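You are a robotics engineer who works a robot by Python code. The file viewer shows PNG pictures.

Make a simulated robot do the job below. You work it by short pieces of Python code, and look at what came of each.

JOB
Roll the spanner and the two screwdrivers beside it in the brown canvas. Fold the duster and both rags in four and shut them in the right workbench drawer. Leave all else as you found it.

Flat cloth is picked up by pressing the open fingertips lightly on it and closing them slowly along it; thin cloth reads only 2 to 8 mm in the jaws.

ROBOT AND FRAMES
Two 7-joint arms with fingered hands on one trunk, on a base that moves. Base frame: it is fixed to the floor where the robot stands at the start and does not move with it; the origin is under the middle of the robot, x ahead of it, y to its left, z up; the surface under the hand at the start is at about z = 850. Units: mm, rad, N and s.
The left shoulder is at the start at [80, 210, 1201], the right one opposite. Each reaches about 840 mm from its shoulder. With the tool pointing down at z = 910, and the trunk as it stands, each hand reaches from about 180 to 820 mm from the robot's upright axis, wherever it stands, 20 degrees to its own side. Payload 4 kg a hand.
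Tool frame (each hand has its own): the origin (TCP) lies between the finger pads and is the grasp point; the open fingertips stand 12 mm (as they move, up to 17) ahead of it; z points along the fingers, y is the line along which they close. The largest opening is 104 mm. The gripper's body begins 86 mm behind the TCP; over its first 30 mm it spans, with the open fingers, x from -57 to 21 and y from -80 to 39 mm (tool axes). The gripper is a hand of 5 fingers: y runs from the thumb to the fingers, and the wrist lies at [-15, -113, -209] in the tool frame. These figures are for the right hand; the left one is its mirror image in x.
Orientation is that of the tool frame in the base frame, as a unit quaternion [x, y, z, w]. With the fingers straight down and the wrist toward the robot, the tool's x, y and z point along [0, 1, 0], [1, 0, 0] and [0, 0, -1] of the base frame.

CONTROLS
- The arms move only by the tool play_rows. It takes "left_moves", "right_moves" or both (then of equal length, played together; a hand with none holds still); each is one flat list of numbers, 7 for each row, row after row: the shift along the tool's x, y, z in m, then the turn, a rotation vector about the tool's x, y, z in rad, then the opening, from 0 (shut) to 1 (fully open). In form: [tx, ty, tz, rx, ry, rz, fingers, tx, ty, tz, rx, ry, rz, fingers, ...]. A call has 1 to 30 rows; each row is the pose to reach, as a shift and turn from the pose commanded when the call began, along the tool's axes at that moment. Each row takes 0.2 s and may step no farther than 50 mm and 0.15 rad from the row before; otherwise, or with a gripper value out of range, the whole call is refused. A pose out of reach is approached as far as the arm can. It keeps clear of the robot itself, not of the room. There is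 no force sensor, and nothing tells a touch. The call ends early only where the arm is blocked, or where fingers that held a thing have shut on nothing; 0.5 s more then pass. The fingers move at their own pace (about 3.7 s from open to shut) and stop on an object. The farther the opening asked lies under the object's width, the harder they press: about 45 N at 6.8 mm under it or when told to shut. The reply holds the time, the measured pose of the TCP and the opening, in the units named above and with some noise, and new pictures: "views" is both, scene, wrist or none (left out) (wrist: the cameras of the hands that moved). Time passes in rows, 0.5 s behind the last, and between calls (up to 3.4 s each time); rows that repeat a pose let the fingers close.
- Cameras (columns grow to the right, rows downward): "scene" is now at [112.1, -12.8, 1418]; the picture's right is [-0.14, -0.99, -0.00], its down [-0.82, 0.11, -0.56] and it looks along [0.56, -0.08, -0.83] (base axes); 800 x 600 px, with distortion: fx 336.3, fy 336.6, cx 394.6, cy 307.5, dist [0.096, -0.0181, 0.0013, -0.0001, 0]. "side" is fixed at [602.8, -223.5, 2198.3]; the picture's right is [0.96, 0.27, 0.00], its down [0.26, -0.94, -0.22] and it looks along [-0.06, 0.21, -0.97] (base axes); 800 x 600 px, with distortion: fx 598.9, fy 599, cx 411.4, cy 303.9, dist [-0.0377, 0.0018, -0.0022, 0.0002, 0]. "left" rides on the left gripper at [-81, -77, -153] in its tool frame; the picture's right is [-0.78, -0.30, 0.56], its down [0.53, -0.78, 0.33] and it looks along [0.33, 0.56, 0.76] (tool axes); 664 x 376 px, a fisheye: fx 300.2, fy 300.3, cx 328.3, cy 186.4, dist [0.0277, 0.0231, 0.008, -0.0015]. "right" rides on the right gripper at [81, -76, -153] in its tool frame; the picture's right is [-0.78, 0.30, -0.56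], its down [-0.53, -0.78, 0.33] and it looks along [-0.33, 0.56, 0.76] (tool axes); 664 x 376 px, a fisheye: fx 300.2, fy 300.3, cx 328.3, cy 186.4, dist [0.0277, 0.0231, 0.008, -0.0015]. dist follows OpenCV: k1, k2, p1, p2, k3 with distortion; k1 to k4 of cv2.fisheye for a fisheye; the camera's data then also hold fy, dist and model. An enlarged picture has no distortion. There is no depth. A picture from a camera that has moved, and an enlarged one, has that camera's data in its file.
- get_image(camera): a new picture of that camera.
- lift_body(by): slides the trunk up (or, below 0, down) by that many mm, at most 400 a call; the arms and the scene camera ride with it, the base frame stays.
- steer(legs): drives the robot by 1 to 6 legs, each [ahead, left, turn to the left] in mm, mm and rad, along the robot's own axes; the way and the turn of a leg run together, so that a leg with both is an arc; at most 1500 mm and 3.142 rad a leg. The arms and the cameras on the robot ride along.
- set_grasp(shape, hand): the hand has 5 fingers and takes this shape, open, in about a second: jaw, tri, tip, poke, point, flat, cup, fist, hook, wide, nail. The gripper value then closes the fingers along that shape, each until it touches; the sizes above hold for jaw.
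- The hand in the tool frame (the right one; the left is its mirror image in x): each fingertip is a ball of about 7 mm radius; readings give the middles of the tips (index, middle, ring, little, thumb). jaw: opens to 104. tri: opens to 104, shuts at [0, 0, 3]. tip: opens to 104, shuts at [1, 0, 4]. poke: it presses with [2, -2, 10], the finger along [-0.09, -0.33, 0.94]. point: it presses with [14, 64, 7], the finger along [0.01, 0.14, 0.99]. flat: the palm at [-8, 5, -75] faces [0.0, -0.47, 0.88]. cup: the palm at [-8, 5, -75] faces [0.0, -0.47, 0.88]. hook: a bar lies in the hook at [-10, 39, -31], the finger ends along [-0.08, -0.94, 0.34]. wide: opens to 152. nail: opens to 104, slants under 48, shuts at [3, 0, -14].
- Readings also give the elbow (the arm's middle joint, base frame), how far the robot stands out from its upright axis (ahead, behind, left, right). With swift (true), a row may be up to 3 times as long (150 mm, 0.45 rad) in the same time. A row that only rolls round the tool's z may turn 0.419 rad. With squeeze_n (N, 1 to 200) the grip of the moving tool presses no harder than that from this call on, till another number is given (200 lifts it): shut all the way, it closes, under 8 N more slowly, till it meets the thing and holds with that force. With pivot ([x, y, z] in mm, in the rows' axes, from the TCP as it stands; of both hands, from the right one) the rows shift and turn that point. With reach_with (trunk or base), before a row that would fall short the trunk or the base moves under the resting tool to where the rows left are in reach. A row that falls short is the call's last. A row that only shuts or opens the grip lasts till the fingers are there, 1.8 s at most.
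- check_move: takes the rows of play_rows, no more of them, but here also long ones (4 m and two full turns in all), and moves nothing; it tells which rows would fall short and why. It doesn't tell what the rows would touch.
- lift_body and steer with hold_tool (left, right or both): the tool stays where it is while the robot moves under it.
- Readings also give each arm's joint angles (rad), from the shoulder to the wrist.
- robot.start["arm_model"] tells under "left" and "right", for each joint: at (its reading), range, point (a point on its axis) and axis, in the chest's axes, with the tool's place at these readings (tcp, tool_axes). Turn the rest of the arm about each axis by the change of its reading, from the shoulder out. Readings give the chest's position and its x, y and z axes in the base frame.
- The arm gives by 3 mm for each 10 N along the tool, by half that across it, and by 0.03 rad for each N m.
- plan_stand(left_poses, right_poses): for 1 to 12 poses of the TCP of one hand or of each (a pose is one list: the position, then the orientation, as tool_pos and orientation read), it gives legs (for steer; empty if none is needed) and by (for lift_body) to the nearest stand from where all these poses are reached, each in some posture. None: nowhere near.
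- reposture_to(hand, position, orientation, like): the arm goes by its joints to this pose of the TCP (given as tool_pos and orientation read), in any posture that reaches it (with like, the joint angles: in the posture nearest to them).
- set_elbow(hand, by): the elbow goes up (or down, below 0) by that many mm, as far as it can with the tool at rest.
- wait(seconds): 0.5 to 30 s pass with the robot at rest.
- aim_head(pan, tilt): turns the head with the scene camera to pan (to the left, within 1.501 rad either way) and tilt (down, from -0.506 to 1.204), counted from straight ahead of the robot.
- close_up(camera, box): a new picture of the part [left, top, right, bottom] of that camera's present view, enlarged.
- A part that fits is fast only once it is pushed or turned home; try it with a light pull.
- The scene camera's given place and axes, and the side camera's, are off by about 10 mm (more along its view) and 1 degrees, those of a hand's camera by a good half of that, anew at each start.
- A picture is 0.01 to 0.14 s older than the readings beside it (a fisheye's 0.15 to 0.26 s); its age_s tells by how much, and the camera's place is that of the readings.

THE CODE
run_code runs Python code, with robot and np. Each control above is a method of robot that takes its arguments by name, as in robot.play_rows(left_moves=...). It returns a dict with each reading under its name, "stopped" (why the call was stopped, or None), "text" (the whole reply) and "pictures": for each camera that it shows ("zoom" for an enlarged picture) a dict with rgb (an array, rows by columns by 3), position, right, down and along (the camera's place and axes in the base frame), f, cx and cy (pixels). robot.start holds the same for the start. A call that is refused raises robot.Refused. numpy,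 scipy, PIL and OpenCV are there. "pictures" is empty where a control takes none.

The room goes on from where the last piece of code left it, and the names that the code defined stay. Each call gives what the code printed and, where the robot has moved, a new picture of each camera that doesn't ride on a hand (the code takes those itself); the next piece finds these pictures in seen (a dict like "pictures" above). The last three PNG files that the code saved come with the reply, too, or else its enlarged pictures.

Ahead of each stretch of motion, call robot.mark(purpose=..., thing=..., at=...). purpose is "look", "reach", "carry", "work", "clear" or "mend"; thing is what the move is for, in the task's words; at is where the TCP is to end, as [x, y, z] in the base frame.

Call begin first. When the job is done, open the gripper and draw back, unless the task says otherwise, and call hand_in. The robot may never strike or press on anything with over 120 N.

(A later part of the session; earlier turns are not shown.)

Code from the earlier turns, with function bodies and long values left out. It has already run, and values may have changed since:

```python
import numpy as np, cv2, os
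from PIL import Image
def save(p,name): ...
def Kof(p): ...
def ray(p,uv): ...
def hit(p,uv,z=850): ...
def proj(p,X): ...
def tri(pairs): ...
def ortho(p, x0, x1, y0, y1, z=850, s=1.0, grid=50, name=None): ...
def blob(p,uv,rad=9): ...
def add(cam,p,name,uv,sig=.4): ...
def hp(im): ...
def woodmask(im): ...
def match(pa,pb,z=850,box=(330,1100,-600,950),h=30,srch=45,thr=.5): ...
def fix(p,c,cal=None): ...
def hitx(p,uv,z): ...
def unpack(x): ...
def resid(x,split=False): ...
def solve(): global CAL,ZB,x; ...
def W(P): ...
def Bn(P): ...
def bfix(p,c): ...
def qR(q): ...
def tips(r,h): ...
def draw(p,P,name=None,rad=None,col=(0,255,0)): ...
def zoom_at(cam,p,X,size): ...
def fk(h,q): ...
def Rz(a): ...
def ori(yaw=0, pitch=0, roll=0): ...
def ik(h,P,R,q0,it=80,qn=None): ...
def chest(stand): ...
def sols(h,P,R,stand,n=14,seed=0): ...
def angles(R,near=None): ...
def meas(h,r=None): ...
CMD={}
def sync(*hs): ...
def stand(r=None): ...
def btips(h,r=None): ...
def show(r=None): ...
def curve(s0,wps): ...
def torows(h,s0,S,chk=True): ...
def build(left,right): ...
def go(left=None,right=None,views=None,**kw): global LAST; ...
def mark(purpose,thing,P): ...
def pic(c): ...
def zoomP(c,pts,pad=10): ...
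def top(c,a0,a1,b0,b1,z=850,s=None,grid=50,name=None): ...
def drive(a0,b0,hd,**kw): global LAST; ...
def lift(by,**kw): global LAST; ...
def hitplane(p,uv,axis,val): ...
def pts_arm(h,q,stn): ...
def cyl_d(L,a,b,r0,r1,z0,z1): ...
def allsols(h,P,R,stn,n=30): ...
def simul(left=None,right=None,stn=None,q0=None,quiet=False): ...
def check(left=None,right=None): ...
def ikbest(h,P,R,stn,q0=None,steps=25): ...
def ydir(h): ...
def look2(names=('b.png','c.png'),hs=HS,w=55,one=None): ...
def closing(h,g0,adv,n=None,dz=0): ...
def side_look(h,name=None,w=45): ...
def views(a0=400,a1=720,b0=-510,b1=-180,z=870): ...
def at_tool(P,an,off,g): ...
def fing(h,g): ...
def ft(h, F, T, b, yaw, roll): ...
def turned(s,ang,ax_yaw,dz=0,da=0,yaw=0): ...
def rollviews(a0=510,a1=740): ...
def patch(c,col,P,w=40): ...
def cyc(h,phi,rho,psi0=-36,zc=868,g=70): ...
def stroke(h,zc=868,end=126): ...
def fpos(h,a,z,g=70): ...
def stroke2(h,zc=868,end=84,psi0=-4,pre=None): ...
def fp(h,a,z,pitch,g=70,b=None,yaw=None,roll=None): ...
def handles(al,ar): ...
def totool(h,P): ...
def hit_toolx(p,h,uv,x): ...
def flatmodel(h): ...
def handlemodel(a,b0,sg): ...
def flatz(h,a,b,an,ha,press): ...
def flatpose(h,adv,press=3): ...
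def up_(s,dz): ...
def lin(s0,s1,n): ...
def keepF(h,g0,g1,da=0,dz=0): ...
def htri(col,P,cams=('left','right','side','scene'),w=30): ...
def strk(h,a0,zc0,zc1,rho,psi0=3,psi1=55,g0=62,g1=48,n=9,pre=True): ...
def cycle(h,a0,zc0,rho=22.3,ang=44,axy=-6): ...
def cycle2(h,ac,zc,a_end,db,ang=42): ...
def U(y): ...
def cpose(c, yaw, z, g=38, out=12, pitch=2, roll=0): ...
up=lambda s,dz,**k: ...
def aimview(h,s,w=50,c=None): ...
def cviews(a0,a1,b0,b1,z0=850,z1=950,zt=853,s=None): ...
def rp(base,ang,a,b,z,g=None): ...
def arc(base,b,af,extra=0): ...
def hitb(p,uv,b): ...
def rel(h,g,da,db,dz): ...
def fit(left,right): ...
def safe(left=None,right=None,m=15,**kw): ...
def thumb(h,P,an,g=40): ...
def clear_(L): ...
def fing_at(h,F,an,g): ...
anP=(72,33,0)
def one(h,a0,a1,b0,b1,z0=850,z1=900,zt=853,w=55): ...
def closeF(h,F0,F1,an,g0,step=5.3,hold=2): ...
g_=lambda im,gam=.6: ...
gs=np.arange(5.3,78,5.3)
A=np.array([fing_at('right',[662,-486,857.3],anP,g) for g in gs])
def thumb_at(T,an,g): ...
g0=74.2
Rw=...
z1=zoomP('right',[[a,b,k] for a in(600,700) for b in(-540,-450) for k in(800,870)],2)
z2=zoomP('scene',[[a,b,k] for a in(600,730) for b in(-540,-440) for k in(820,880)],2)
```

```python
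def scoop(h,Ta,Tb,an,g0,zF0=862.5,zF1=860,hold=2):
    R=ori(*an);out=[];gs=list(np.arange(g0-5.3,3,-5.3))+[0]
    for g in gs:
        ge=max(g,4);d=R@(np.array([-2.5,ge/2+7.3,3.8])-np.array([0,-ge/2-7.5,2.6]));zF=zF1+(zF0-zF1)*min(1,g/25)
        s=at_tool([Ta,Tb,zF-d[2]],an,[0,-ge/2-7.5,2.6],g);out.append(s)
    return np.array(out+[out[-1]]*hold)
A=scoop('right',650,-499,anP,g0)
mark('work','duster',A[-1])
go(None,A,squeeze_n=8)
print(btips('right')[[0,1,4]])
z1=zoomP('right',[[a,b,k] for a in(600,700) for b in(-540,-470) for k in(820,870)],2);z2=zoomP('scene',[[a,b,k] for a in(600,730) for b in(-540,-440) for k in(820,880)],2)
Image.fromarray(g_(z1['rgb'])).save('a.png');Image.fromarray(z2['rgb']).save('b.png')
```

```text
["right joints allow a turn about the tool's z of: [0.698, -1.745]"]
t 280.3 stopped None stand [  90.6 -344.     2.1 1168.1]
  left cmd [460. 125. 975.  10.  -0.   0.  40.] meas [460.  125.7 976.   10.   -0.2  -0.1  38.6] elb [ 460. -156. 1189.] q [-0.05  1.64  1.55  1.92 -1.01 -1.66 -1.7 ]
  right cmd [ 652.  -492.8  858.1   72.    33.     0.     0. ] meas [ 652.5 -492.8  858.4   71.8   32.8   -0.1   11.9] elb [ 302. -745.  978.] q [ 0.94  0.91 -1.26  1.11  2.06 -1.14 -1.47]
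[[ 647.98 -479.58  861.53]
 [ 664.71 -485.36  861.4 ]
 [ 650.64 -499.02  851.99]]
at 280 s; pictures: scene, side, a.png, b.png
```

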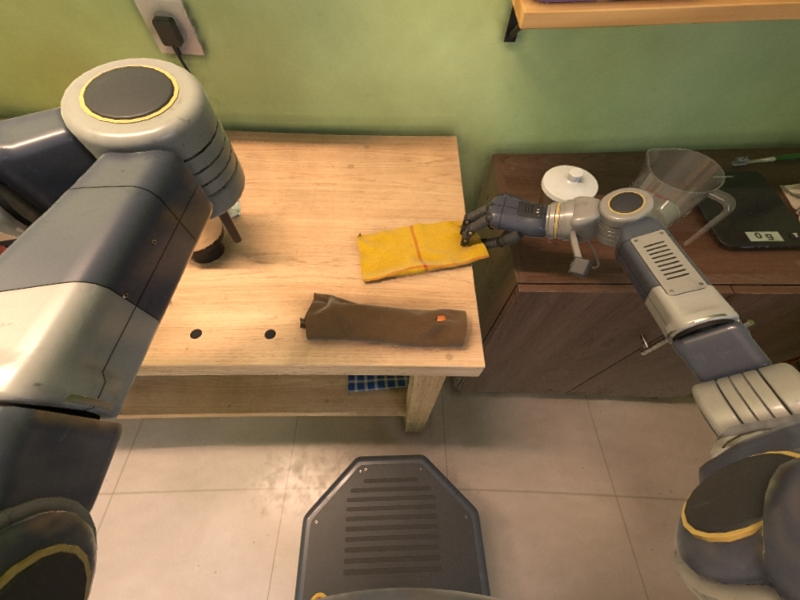

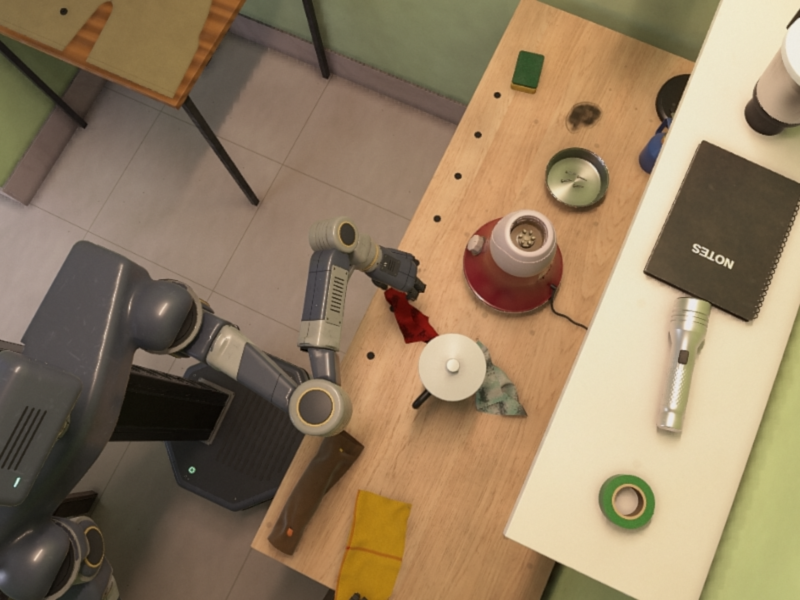

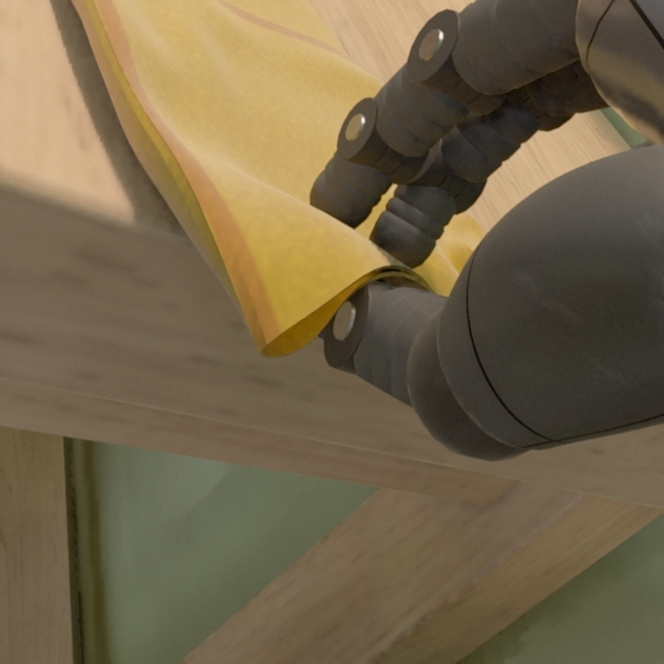

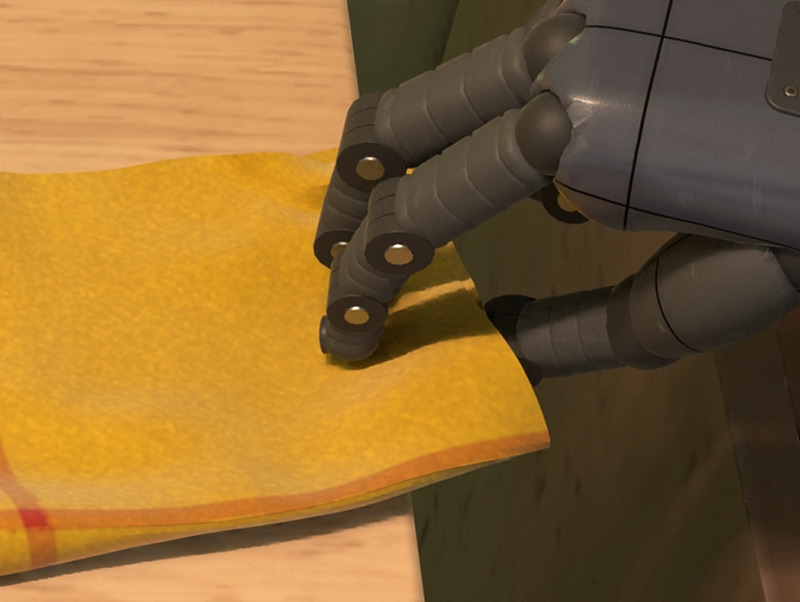

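```python
pS=top('side',520,760,-540,-220,z=853,s=3,grid=20)
def foldarc(base,C0,yaw,pts):
    # C0: point on fold line (a,b) in line with the pinch; pts: (n, along, height, turn)
    u=U(yaw);out=[]
    for n_,x,z,ang in pts:
        s=turned(base,ang,yaw);p=np.array(C0)+u*x;out.append((n_,[p[0],p[1],850+z]+list(s[3:6])+[base[6]]))
    return out
bR=CMD['right'].copy();C0=bR[:2]+U(102)*110
Rw=foldarc(bR,C0,102,[(3,-101,42,6),(3,-68,82,18),(3,-15,104,34),(3,35,98,48)])
mark('work','duster',Rw[-1][1])
safe(None,Rw)
print(C0);one('right',520,760,-500,-200,z1=950)
```

```text
left err 0 margin 0.34 {'jar': 100} q [-0.05  1.64  1.55  1.92 -1.01 -1.66 -1.7 ] elb [ 459. -152. 1190.]
right err 0.0 margin 0.59 {'cup': 69, 'cab': 87, 'bench': 59, 'roll': 104} q [ 0.47  1.57 -1.59  1.6   1.32 -1.02 -0.27] elb [ 440. -694. 1171.]
arm-arm 167
12 rows in reach
["right joints allow a turn about the tool's z of: [3.142, -2.618]"]
t 283.9 stopped None stand [  91.  -343.1    2.1 1167.1]
  left cmd [460. 125. 975.  10.  -0.   0.  40.] meas [460.1 126.5 975.6  10.   -0.2  -0.2  38.6] elb [ 459. -155. 1189.] q [-0.04  1.64  1.55  1.92 -1.01 -1.66 -1.7 ]
  right cmd [ 621.9 -350.9  948.    76.8  -10.1  -22.2    0. ] meas [ 622.3 -350.3  947.2   76.5  -10.   -22.3    8.1] elb [ 439. -695. 1167.] q [ 0.46  1.57 -1.58  1.6   1.31 -1.03 -0.26]
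[ 629.15 -385.17]
at 284 s; pictures: scene, side, a.png, b.png, c.png
```

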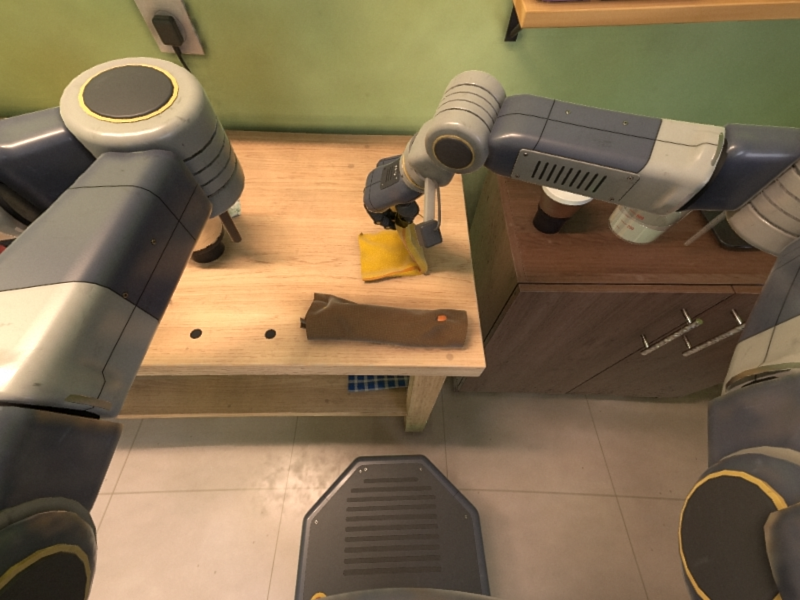

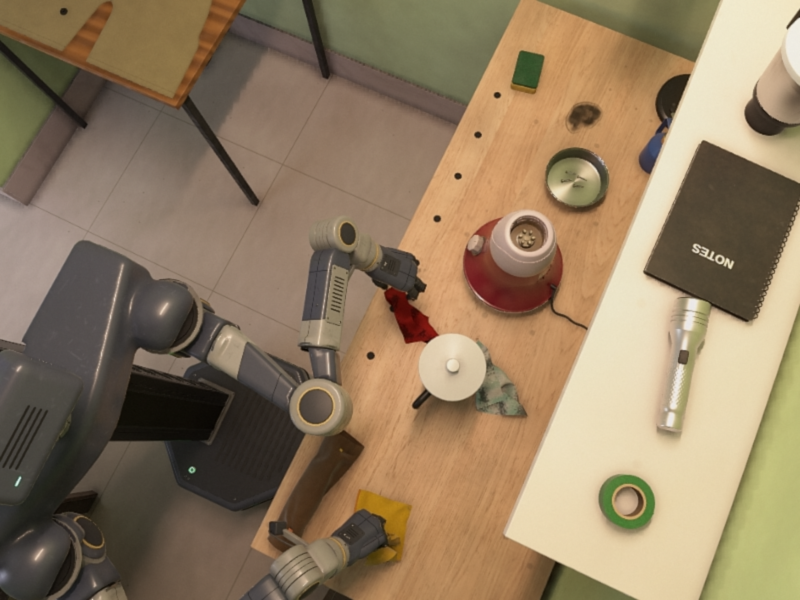

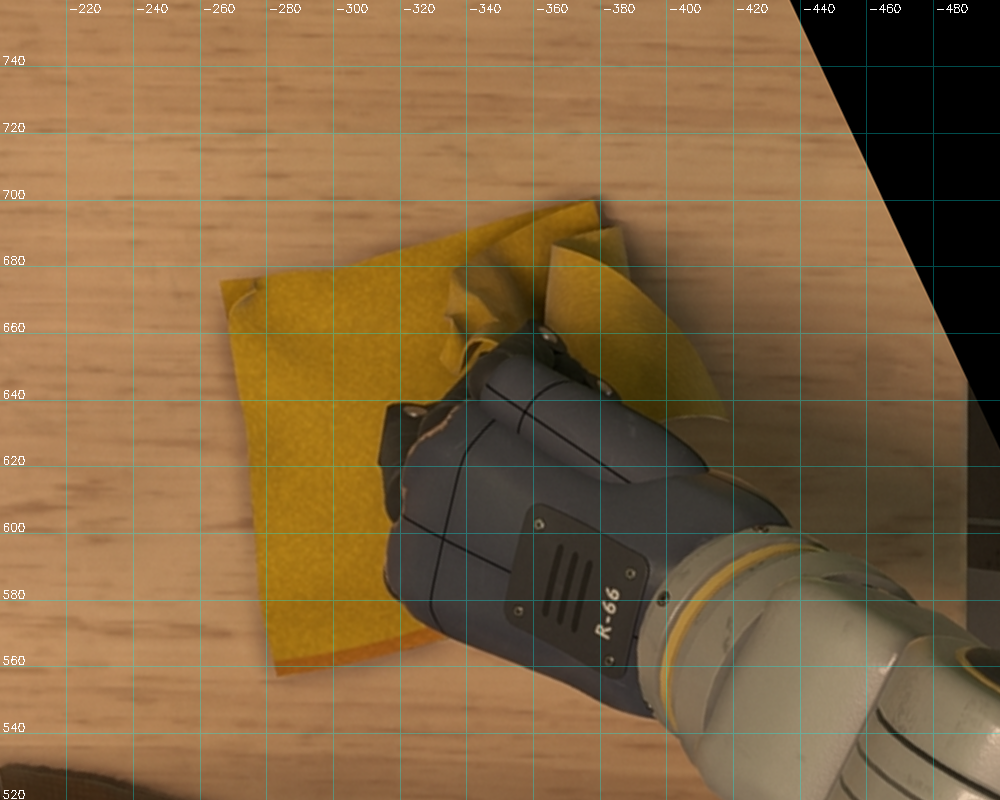

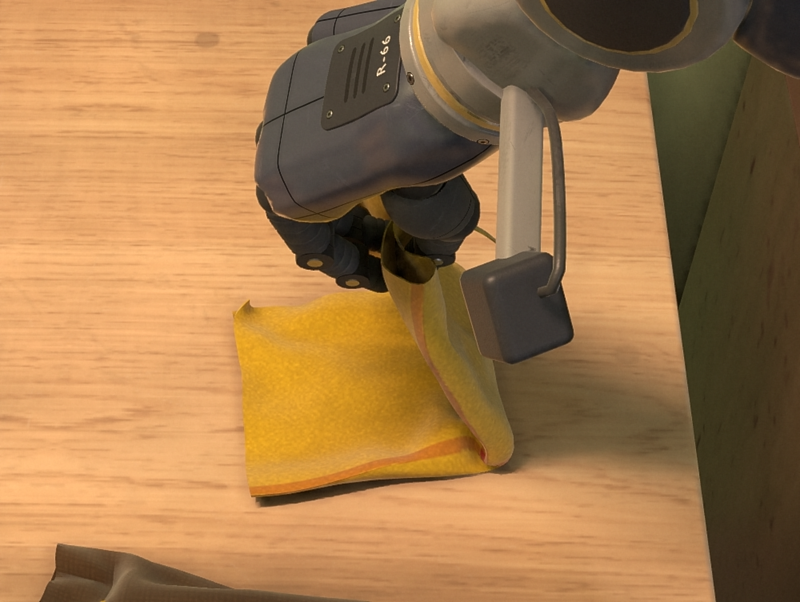

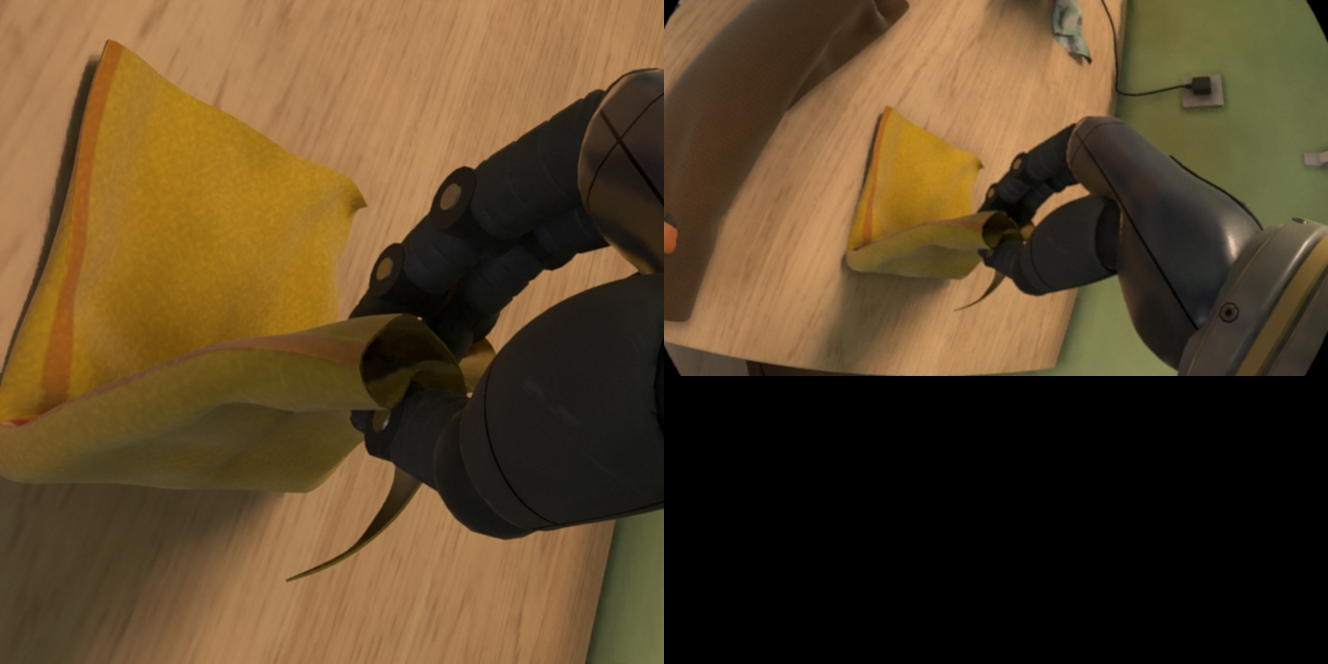

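```python
for ang in(80,90,100):
    Rw=foldarc(bR,C0,102,[(3,75,74,48+(ang-48)*.55),(4,104,38,ang)]);print(ang,np.round(Rw[-1][1]))
    l_,Rw=fit(None,Rw);simul(None,Rw);check(None,Rw)
```

```text
80 [ 608. -283.  888.   70.  -38.  -39.    0.]
left err 0 margin 0.34 {'jar': 101} q [-0.04  1.64  1.55  1.92 -1.01 -1.66 -1.7 ] elb [ 460. -151. 1189.]
right err 0.0 margin 0.54 {'jar': 111, 'bench': 40, 'roll': 35} q [-0.15  1.58 -1.86  1.24  1.13 -1.35 -0.09] elb [ 475. -513. 1177.]
arm-arm 22
7 rows in reach
90 [ 608. -283.  888.   64.  -47.  -47.    0.]
left err 0 margin 0.34 {'jar': 101} q [-0.04  1.64  1.55  1.92 -1.01 -1.66 -1.7 ] elb [ 460. -151. 1189.]
right err 0.0 margin 0.52 {'jar': 96, 'bench': 29, 'roll': 29} q [-0.27  1.57 -1.93  1.12  1.13 -1.45 -0.14] elb [ 468. -474. 1175.]
arm-arm 15
8 rows in reach
100 [ 608. -283.  888.   56.  -54.  -57.    0.]
left err 0 margin 0.34 {'jar': 101} q [-0.04  1.64  1.55  1.92 -1.01 -1.66 -1.7 ] elb [ 460. -151. 1189.]
right err 0.0 margin 0.46 {'jar': 80, 'bench': 17, 'roll': 21} q [-0.4   1.54 -2.    0.98  1.13 -1.55 -0.21] elb [ 456. -438. 1167.]
arm-arm 11
8 rows in reach
at 284 s; pictures: scene, side
```

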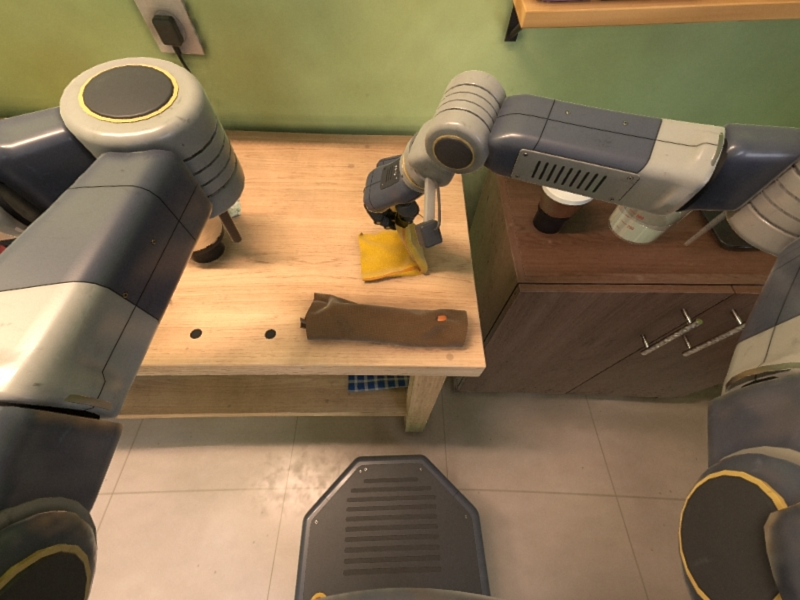

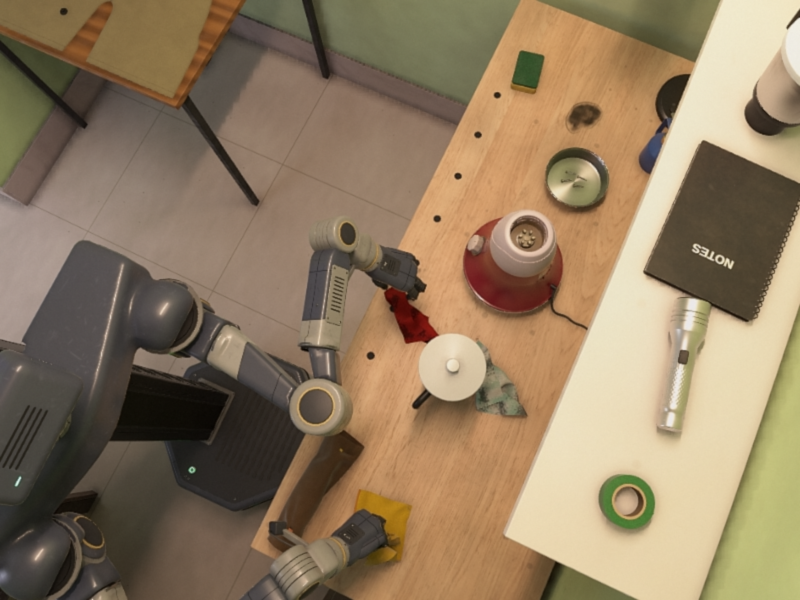

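```python
LAST=robot.set_elbow(hand='left',by=-230);show()
def foldarc2(base,C0,yaw,pts):
    u=U(yaw);out=[]
    for n_,x,z,ang,tw in pts:
        s=turned(base,ang,yaw,yaw=0);R=Rz(tw)@ori(*s[3:6]);p=np.array(C0)+u*x;out.append((n_,[p[0],p[1],850+z]+angles(R,s[3])+[base[6]]))
    return out
Rw=foldarc2(bR,C0,102,[(3,72,76,70,4),(4,99,38,90,8)])
mark('work','duster',Rw[-1][1])
safe(None,Rw)
one('right',520,760,-460,-200,z1=920)
```

```text
t 285.2 stopped None stand [  90.8 -342.7    2.1 1168.6]
  left cmd [460. 125. 975.  10.  -0.   0.  40.] meas [460.1 126.9 975.4  10.   -0.1  -0.1  38.6] elb [ 431. -125. 1038.] q [ 0.06  1.15  1.17  1.92 -0.54 -2.02 -1.33]
  right cmd [ 621.9 -350.9  948.    76.8  -10.1  -22.2    0. ] meas [ 622.  -350.   946.9   76.7  -10.   -22.2    8.1] elb [ 439. -695. 1169.] q [ 0.46  1.57 -1.59  1.6   1.31 -1.02 -0.26]
left err 0 margin -0.01 {'jar': 101, 'roll': 99} q [ 0.06  1.15  1.17  1.92 -0.54 -2.02 -1.33] elb [ 432. -121. 1039.]
right err 0.0 margin 0.52 {'jar': 108, 'bench': 29, 'roll': 23} q [-0.2   1.59 -1.94  1.25  1.09 -1.38 -0.2 ] elb [ 472. -494. 1182.]
arm-arm 6
8 rows in reach
Traceback (most recent call last):
  File "code135", line 9, in <module>
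    safe(None,Rw)
    ~~~~^^^^^^^^^
  File "code116", line 21, in safe
    raise RuntimeError('not played: clearance %d reach %s'%(c,ok))
RuntimeError: not played: clearance 6 reach True
at 285 s; pictures: scene, side
```

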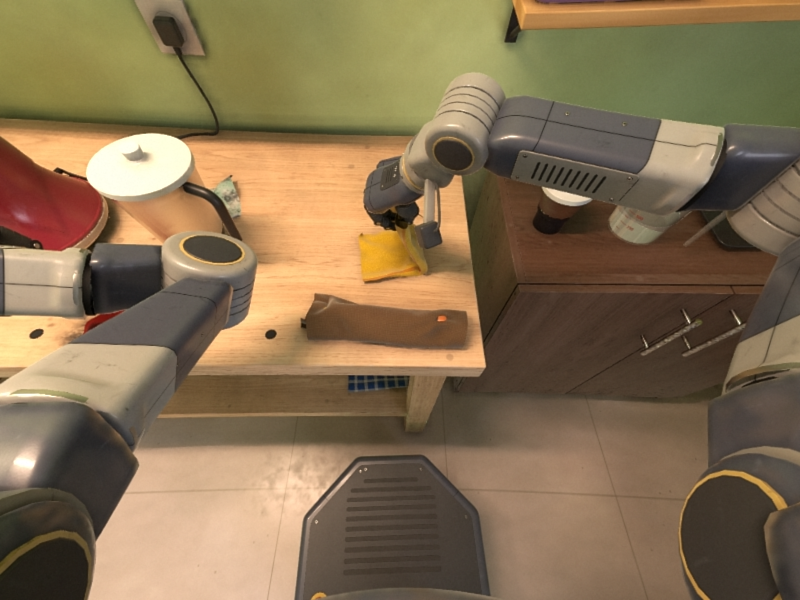

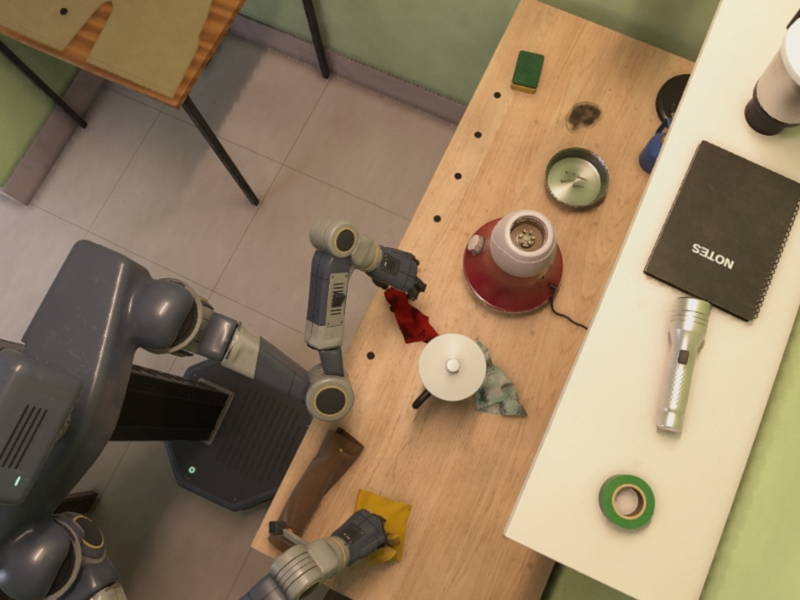

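```python
box=[[a,b,k] for a in(410,600) for b in(35,180) for k in(850,885)]
zl=zoomP('left',box,2);zs=zoomP('side',box,2)
Image.fromarray(g_(zl['rgb'],.7)).resize((996,996),Image.BICUBIC).save('a.png');Image.fromarray(g_(zs['rgb'],.7)).save('b.png');save(pic('left'),'c.png')
```

```text
at 285 s; pictures: a.png, b.png, c.png
```

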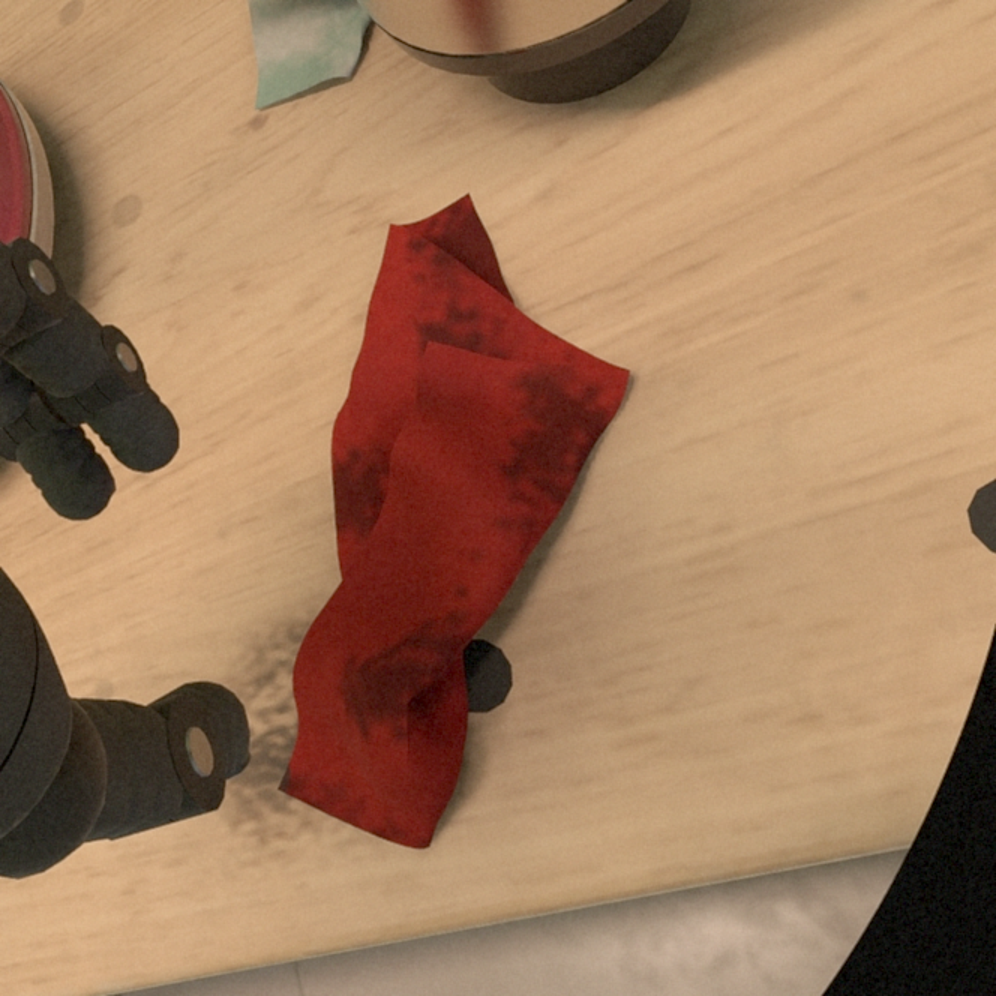

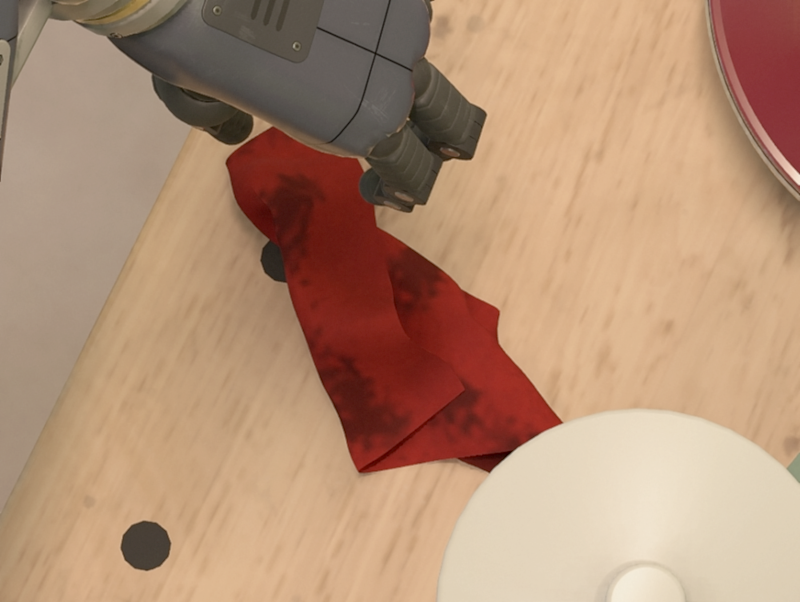

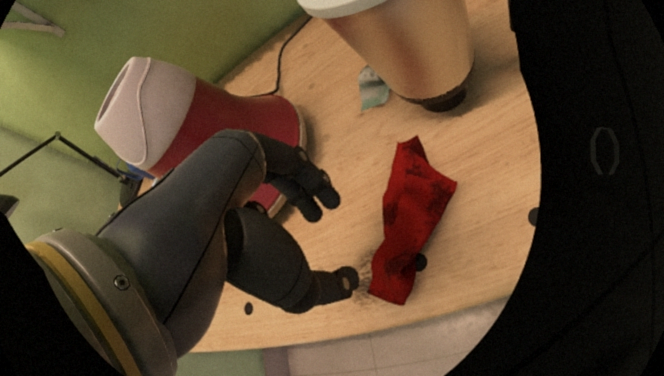

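```python
Lw=[(5,[458,155,940,-25,2,0,40]),(6,[456,160,925,-65,2,0,40])]
Rw=foldarc2(bR,C0,102,[(5,68,80,66,3),(6,99,38,90,8)])
mark('work','duster',Rw[-1][1])
safe(Lw,Rw)
one('right',520,760,-460,-200,z1=920)
```

```text
left err 0.0 margin 0.05 {'mixer': 111, 'jar': 96, 'bench': 115} q [ 0.41  1.66  1.87  1.15 -1.49 -1.96 -2.68] elb [ 437.  -15. 1203.]
right err 0.0 margin 0.52 {'jar': 108, 'bench': 29, 'roll': 23} q [-0.2   1.59 -1.94  1.25  1.09 -1.38 -0.2 ] elb [ 472. -494. 1181.]
arm-arm 129
12 rows in reach
["left joints allow a turn about the tool's z of: [0.524, -2.443]", "right joints allow a turn about the tool's z of: [2.618, -1.222]"]
t 288.5 stopped None stand [  91.1 -341.5    2.1 1163.2]
  left cmd [456. 160. 925. -65.   2.   0.  40.] meas [456.7 160.7 925.  -65.    2.2  -0.3  38.6] elb [ 439.  -19. 1185.] q [ 0.41  1.63  1.78  1.15 -1.42 -2.02 -2.67]
  right cmd [ 608.6 -288.3  888.    72.4  -46.6  -46.7    0. ] meas [ 608.6 -287.1  887.4   72.1  -46.8  -46.8    8.1] elb [ 469. -495. 1178.] q [-0.22  1.6  -1.93  1.24  1.09 -1.4  -0.2 ]
at 289 s; pictures: scene, side, a.png, b.png, c.png
```

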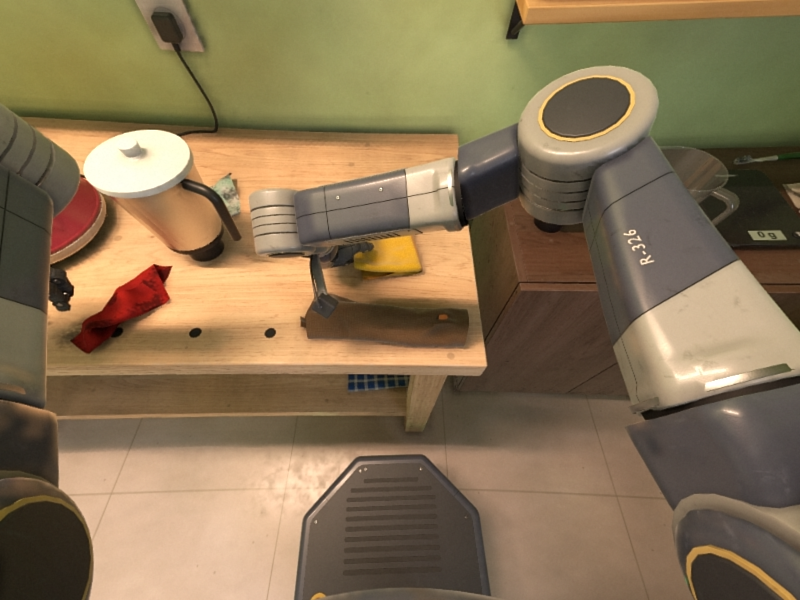

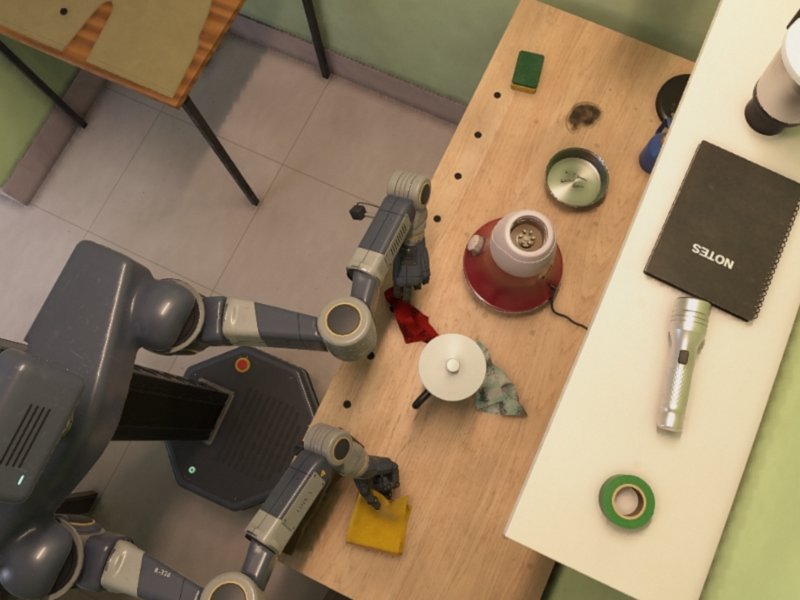

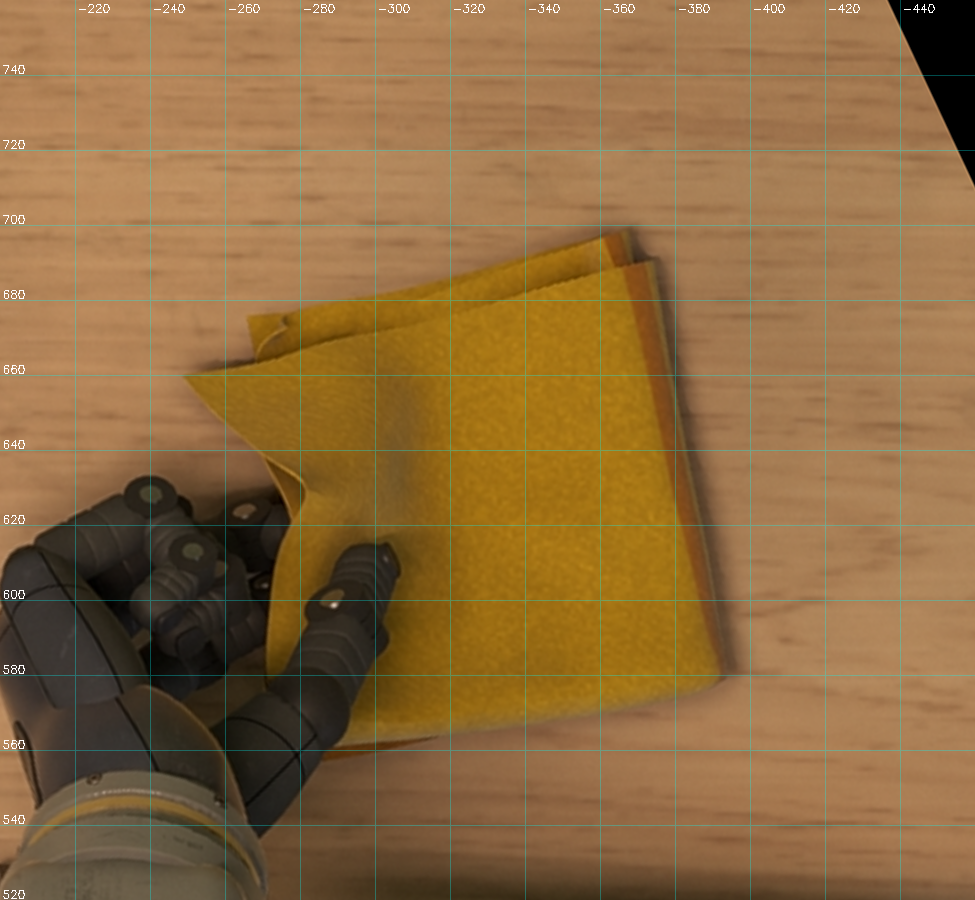

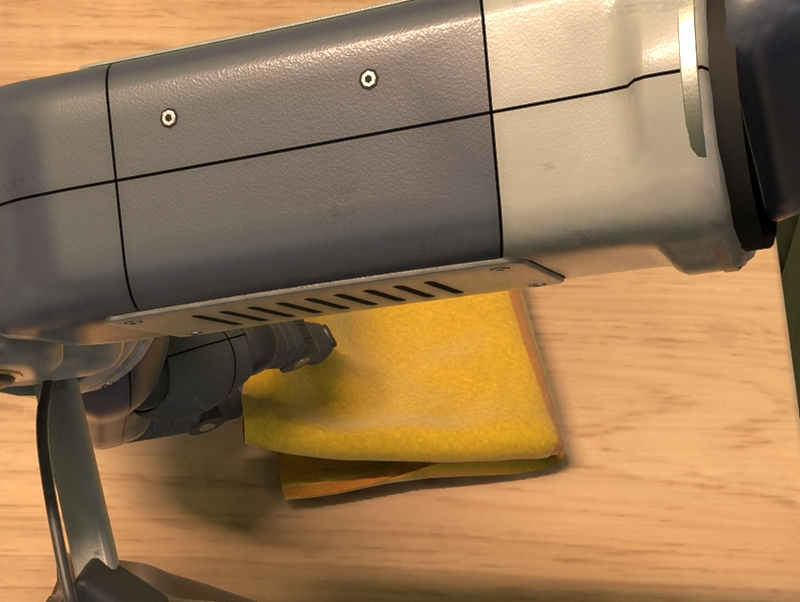

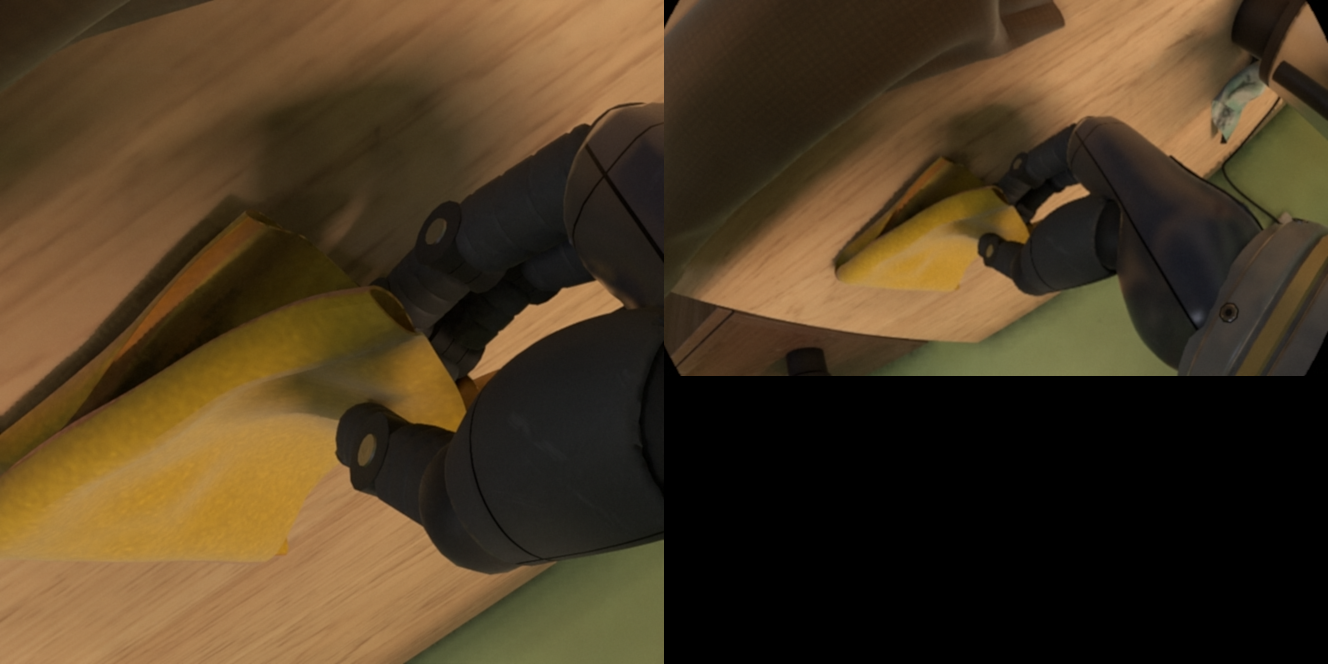

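```python
s=CMD['right'].copy();R=ori(*s[3:6]);print(R.round(2))
an2=angles(Rz(-5)@R,s[3])
p1=s[:3]+[5,-6,-6];zt=R[:,2];
Rw=[(3,list(p1)+an2+[0]),(4,list(p1+[0,1,8])+an2+[22]),(4,list(p1+[-22,42,22])+an2+[30]),(7,[585,-255,965,45,-20,-15,40])]
mark('clear','duster',Rw[-1][1])
safe(None,Rw)
one('right',520,760,-460,-200,z1=920)
```

```text
[[-0.81  0.21  0.54]
 [-0.3   0.66 -0.69]
 [-0.5  -0.73 -0.47]]
left err 0 margin -0.02 {'jar': 103, 'bench': 117} q [ 0.41  1.63  1.78  1.15 -1.42 -2.02 -2.67] elb [ 439.  -14. 1185.]
right err 0.0 margin 0.49 {'jar': 72, 'bench': 23, 'roll': 20} q [-0.03  1.66 -1.57  1.25  1.32 -1.44  0.42] elb [ 476. -548. 1191.]
arm-arm 71
21 rows in reach
["right joints allow a turn about the tool's z of: [1.745, -1.396]"]
t 293.1 stopped None stand [  91.1 -341.9    2.1 1162.8]
  left cmd [456. 160. 925. -65.   2.   0.  40.] meas [456.9 160.7 925.3 -65.    2.2  -0.2  38.6] elb [ 439.  -19. 1186.] q [ 0.42  1.63  1.79  1.15 -1.42 -2.02 -2.67]
  right cmd [ 585. -255.  965.   45.  -20.  -15.   40.] meas [ 585.3 -253.6  964.8   44.9  -19.9  -14.9   39.4] elb [ 473. -548. 1190.] q [-0.04  1.66 -1.57  1.24  1.31 -1.45  0.43]
at 293 s; pictures: scene, side, a.png, b.png, c.png
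```

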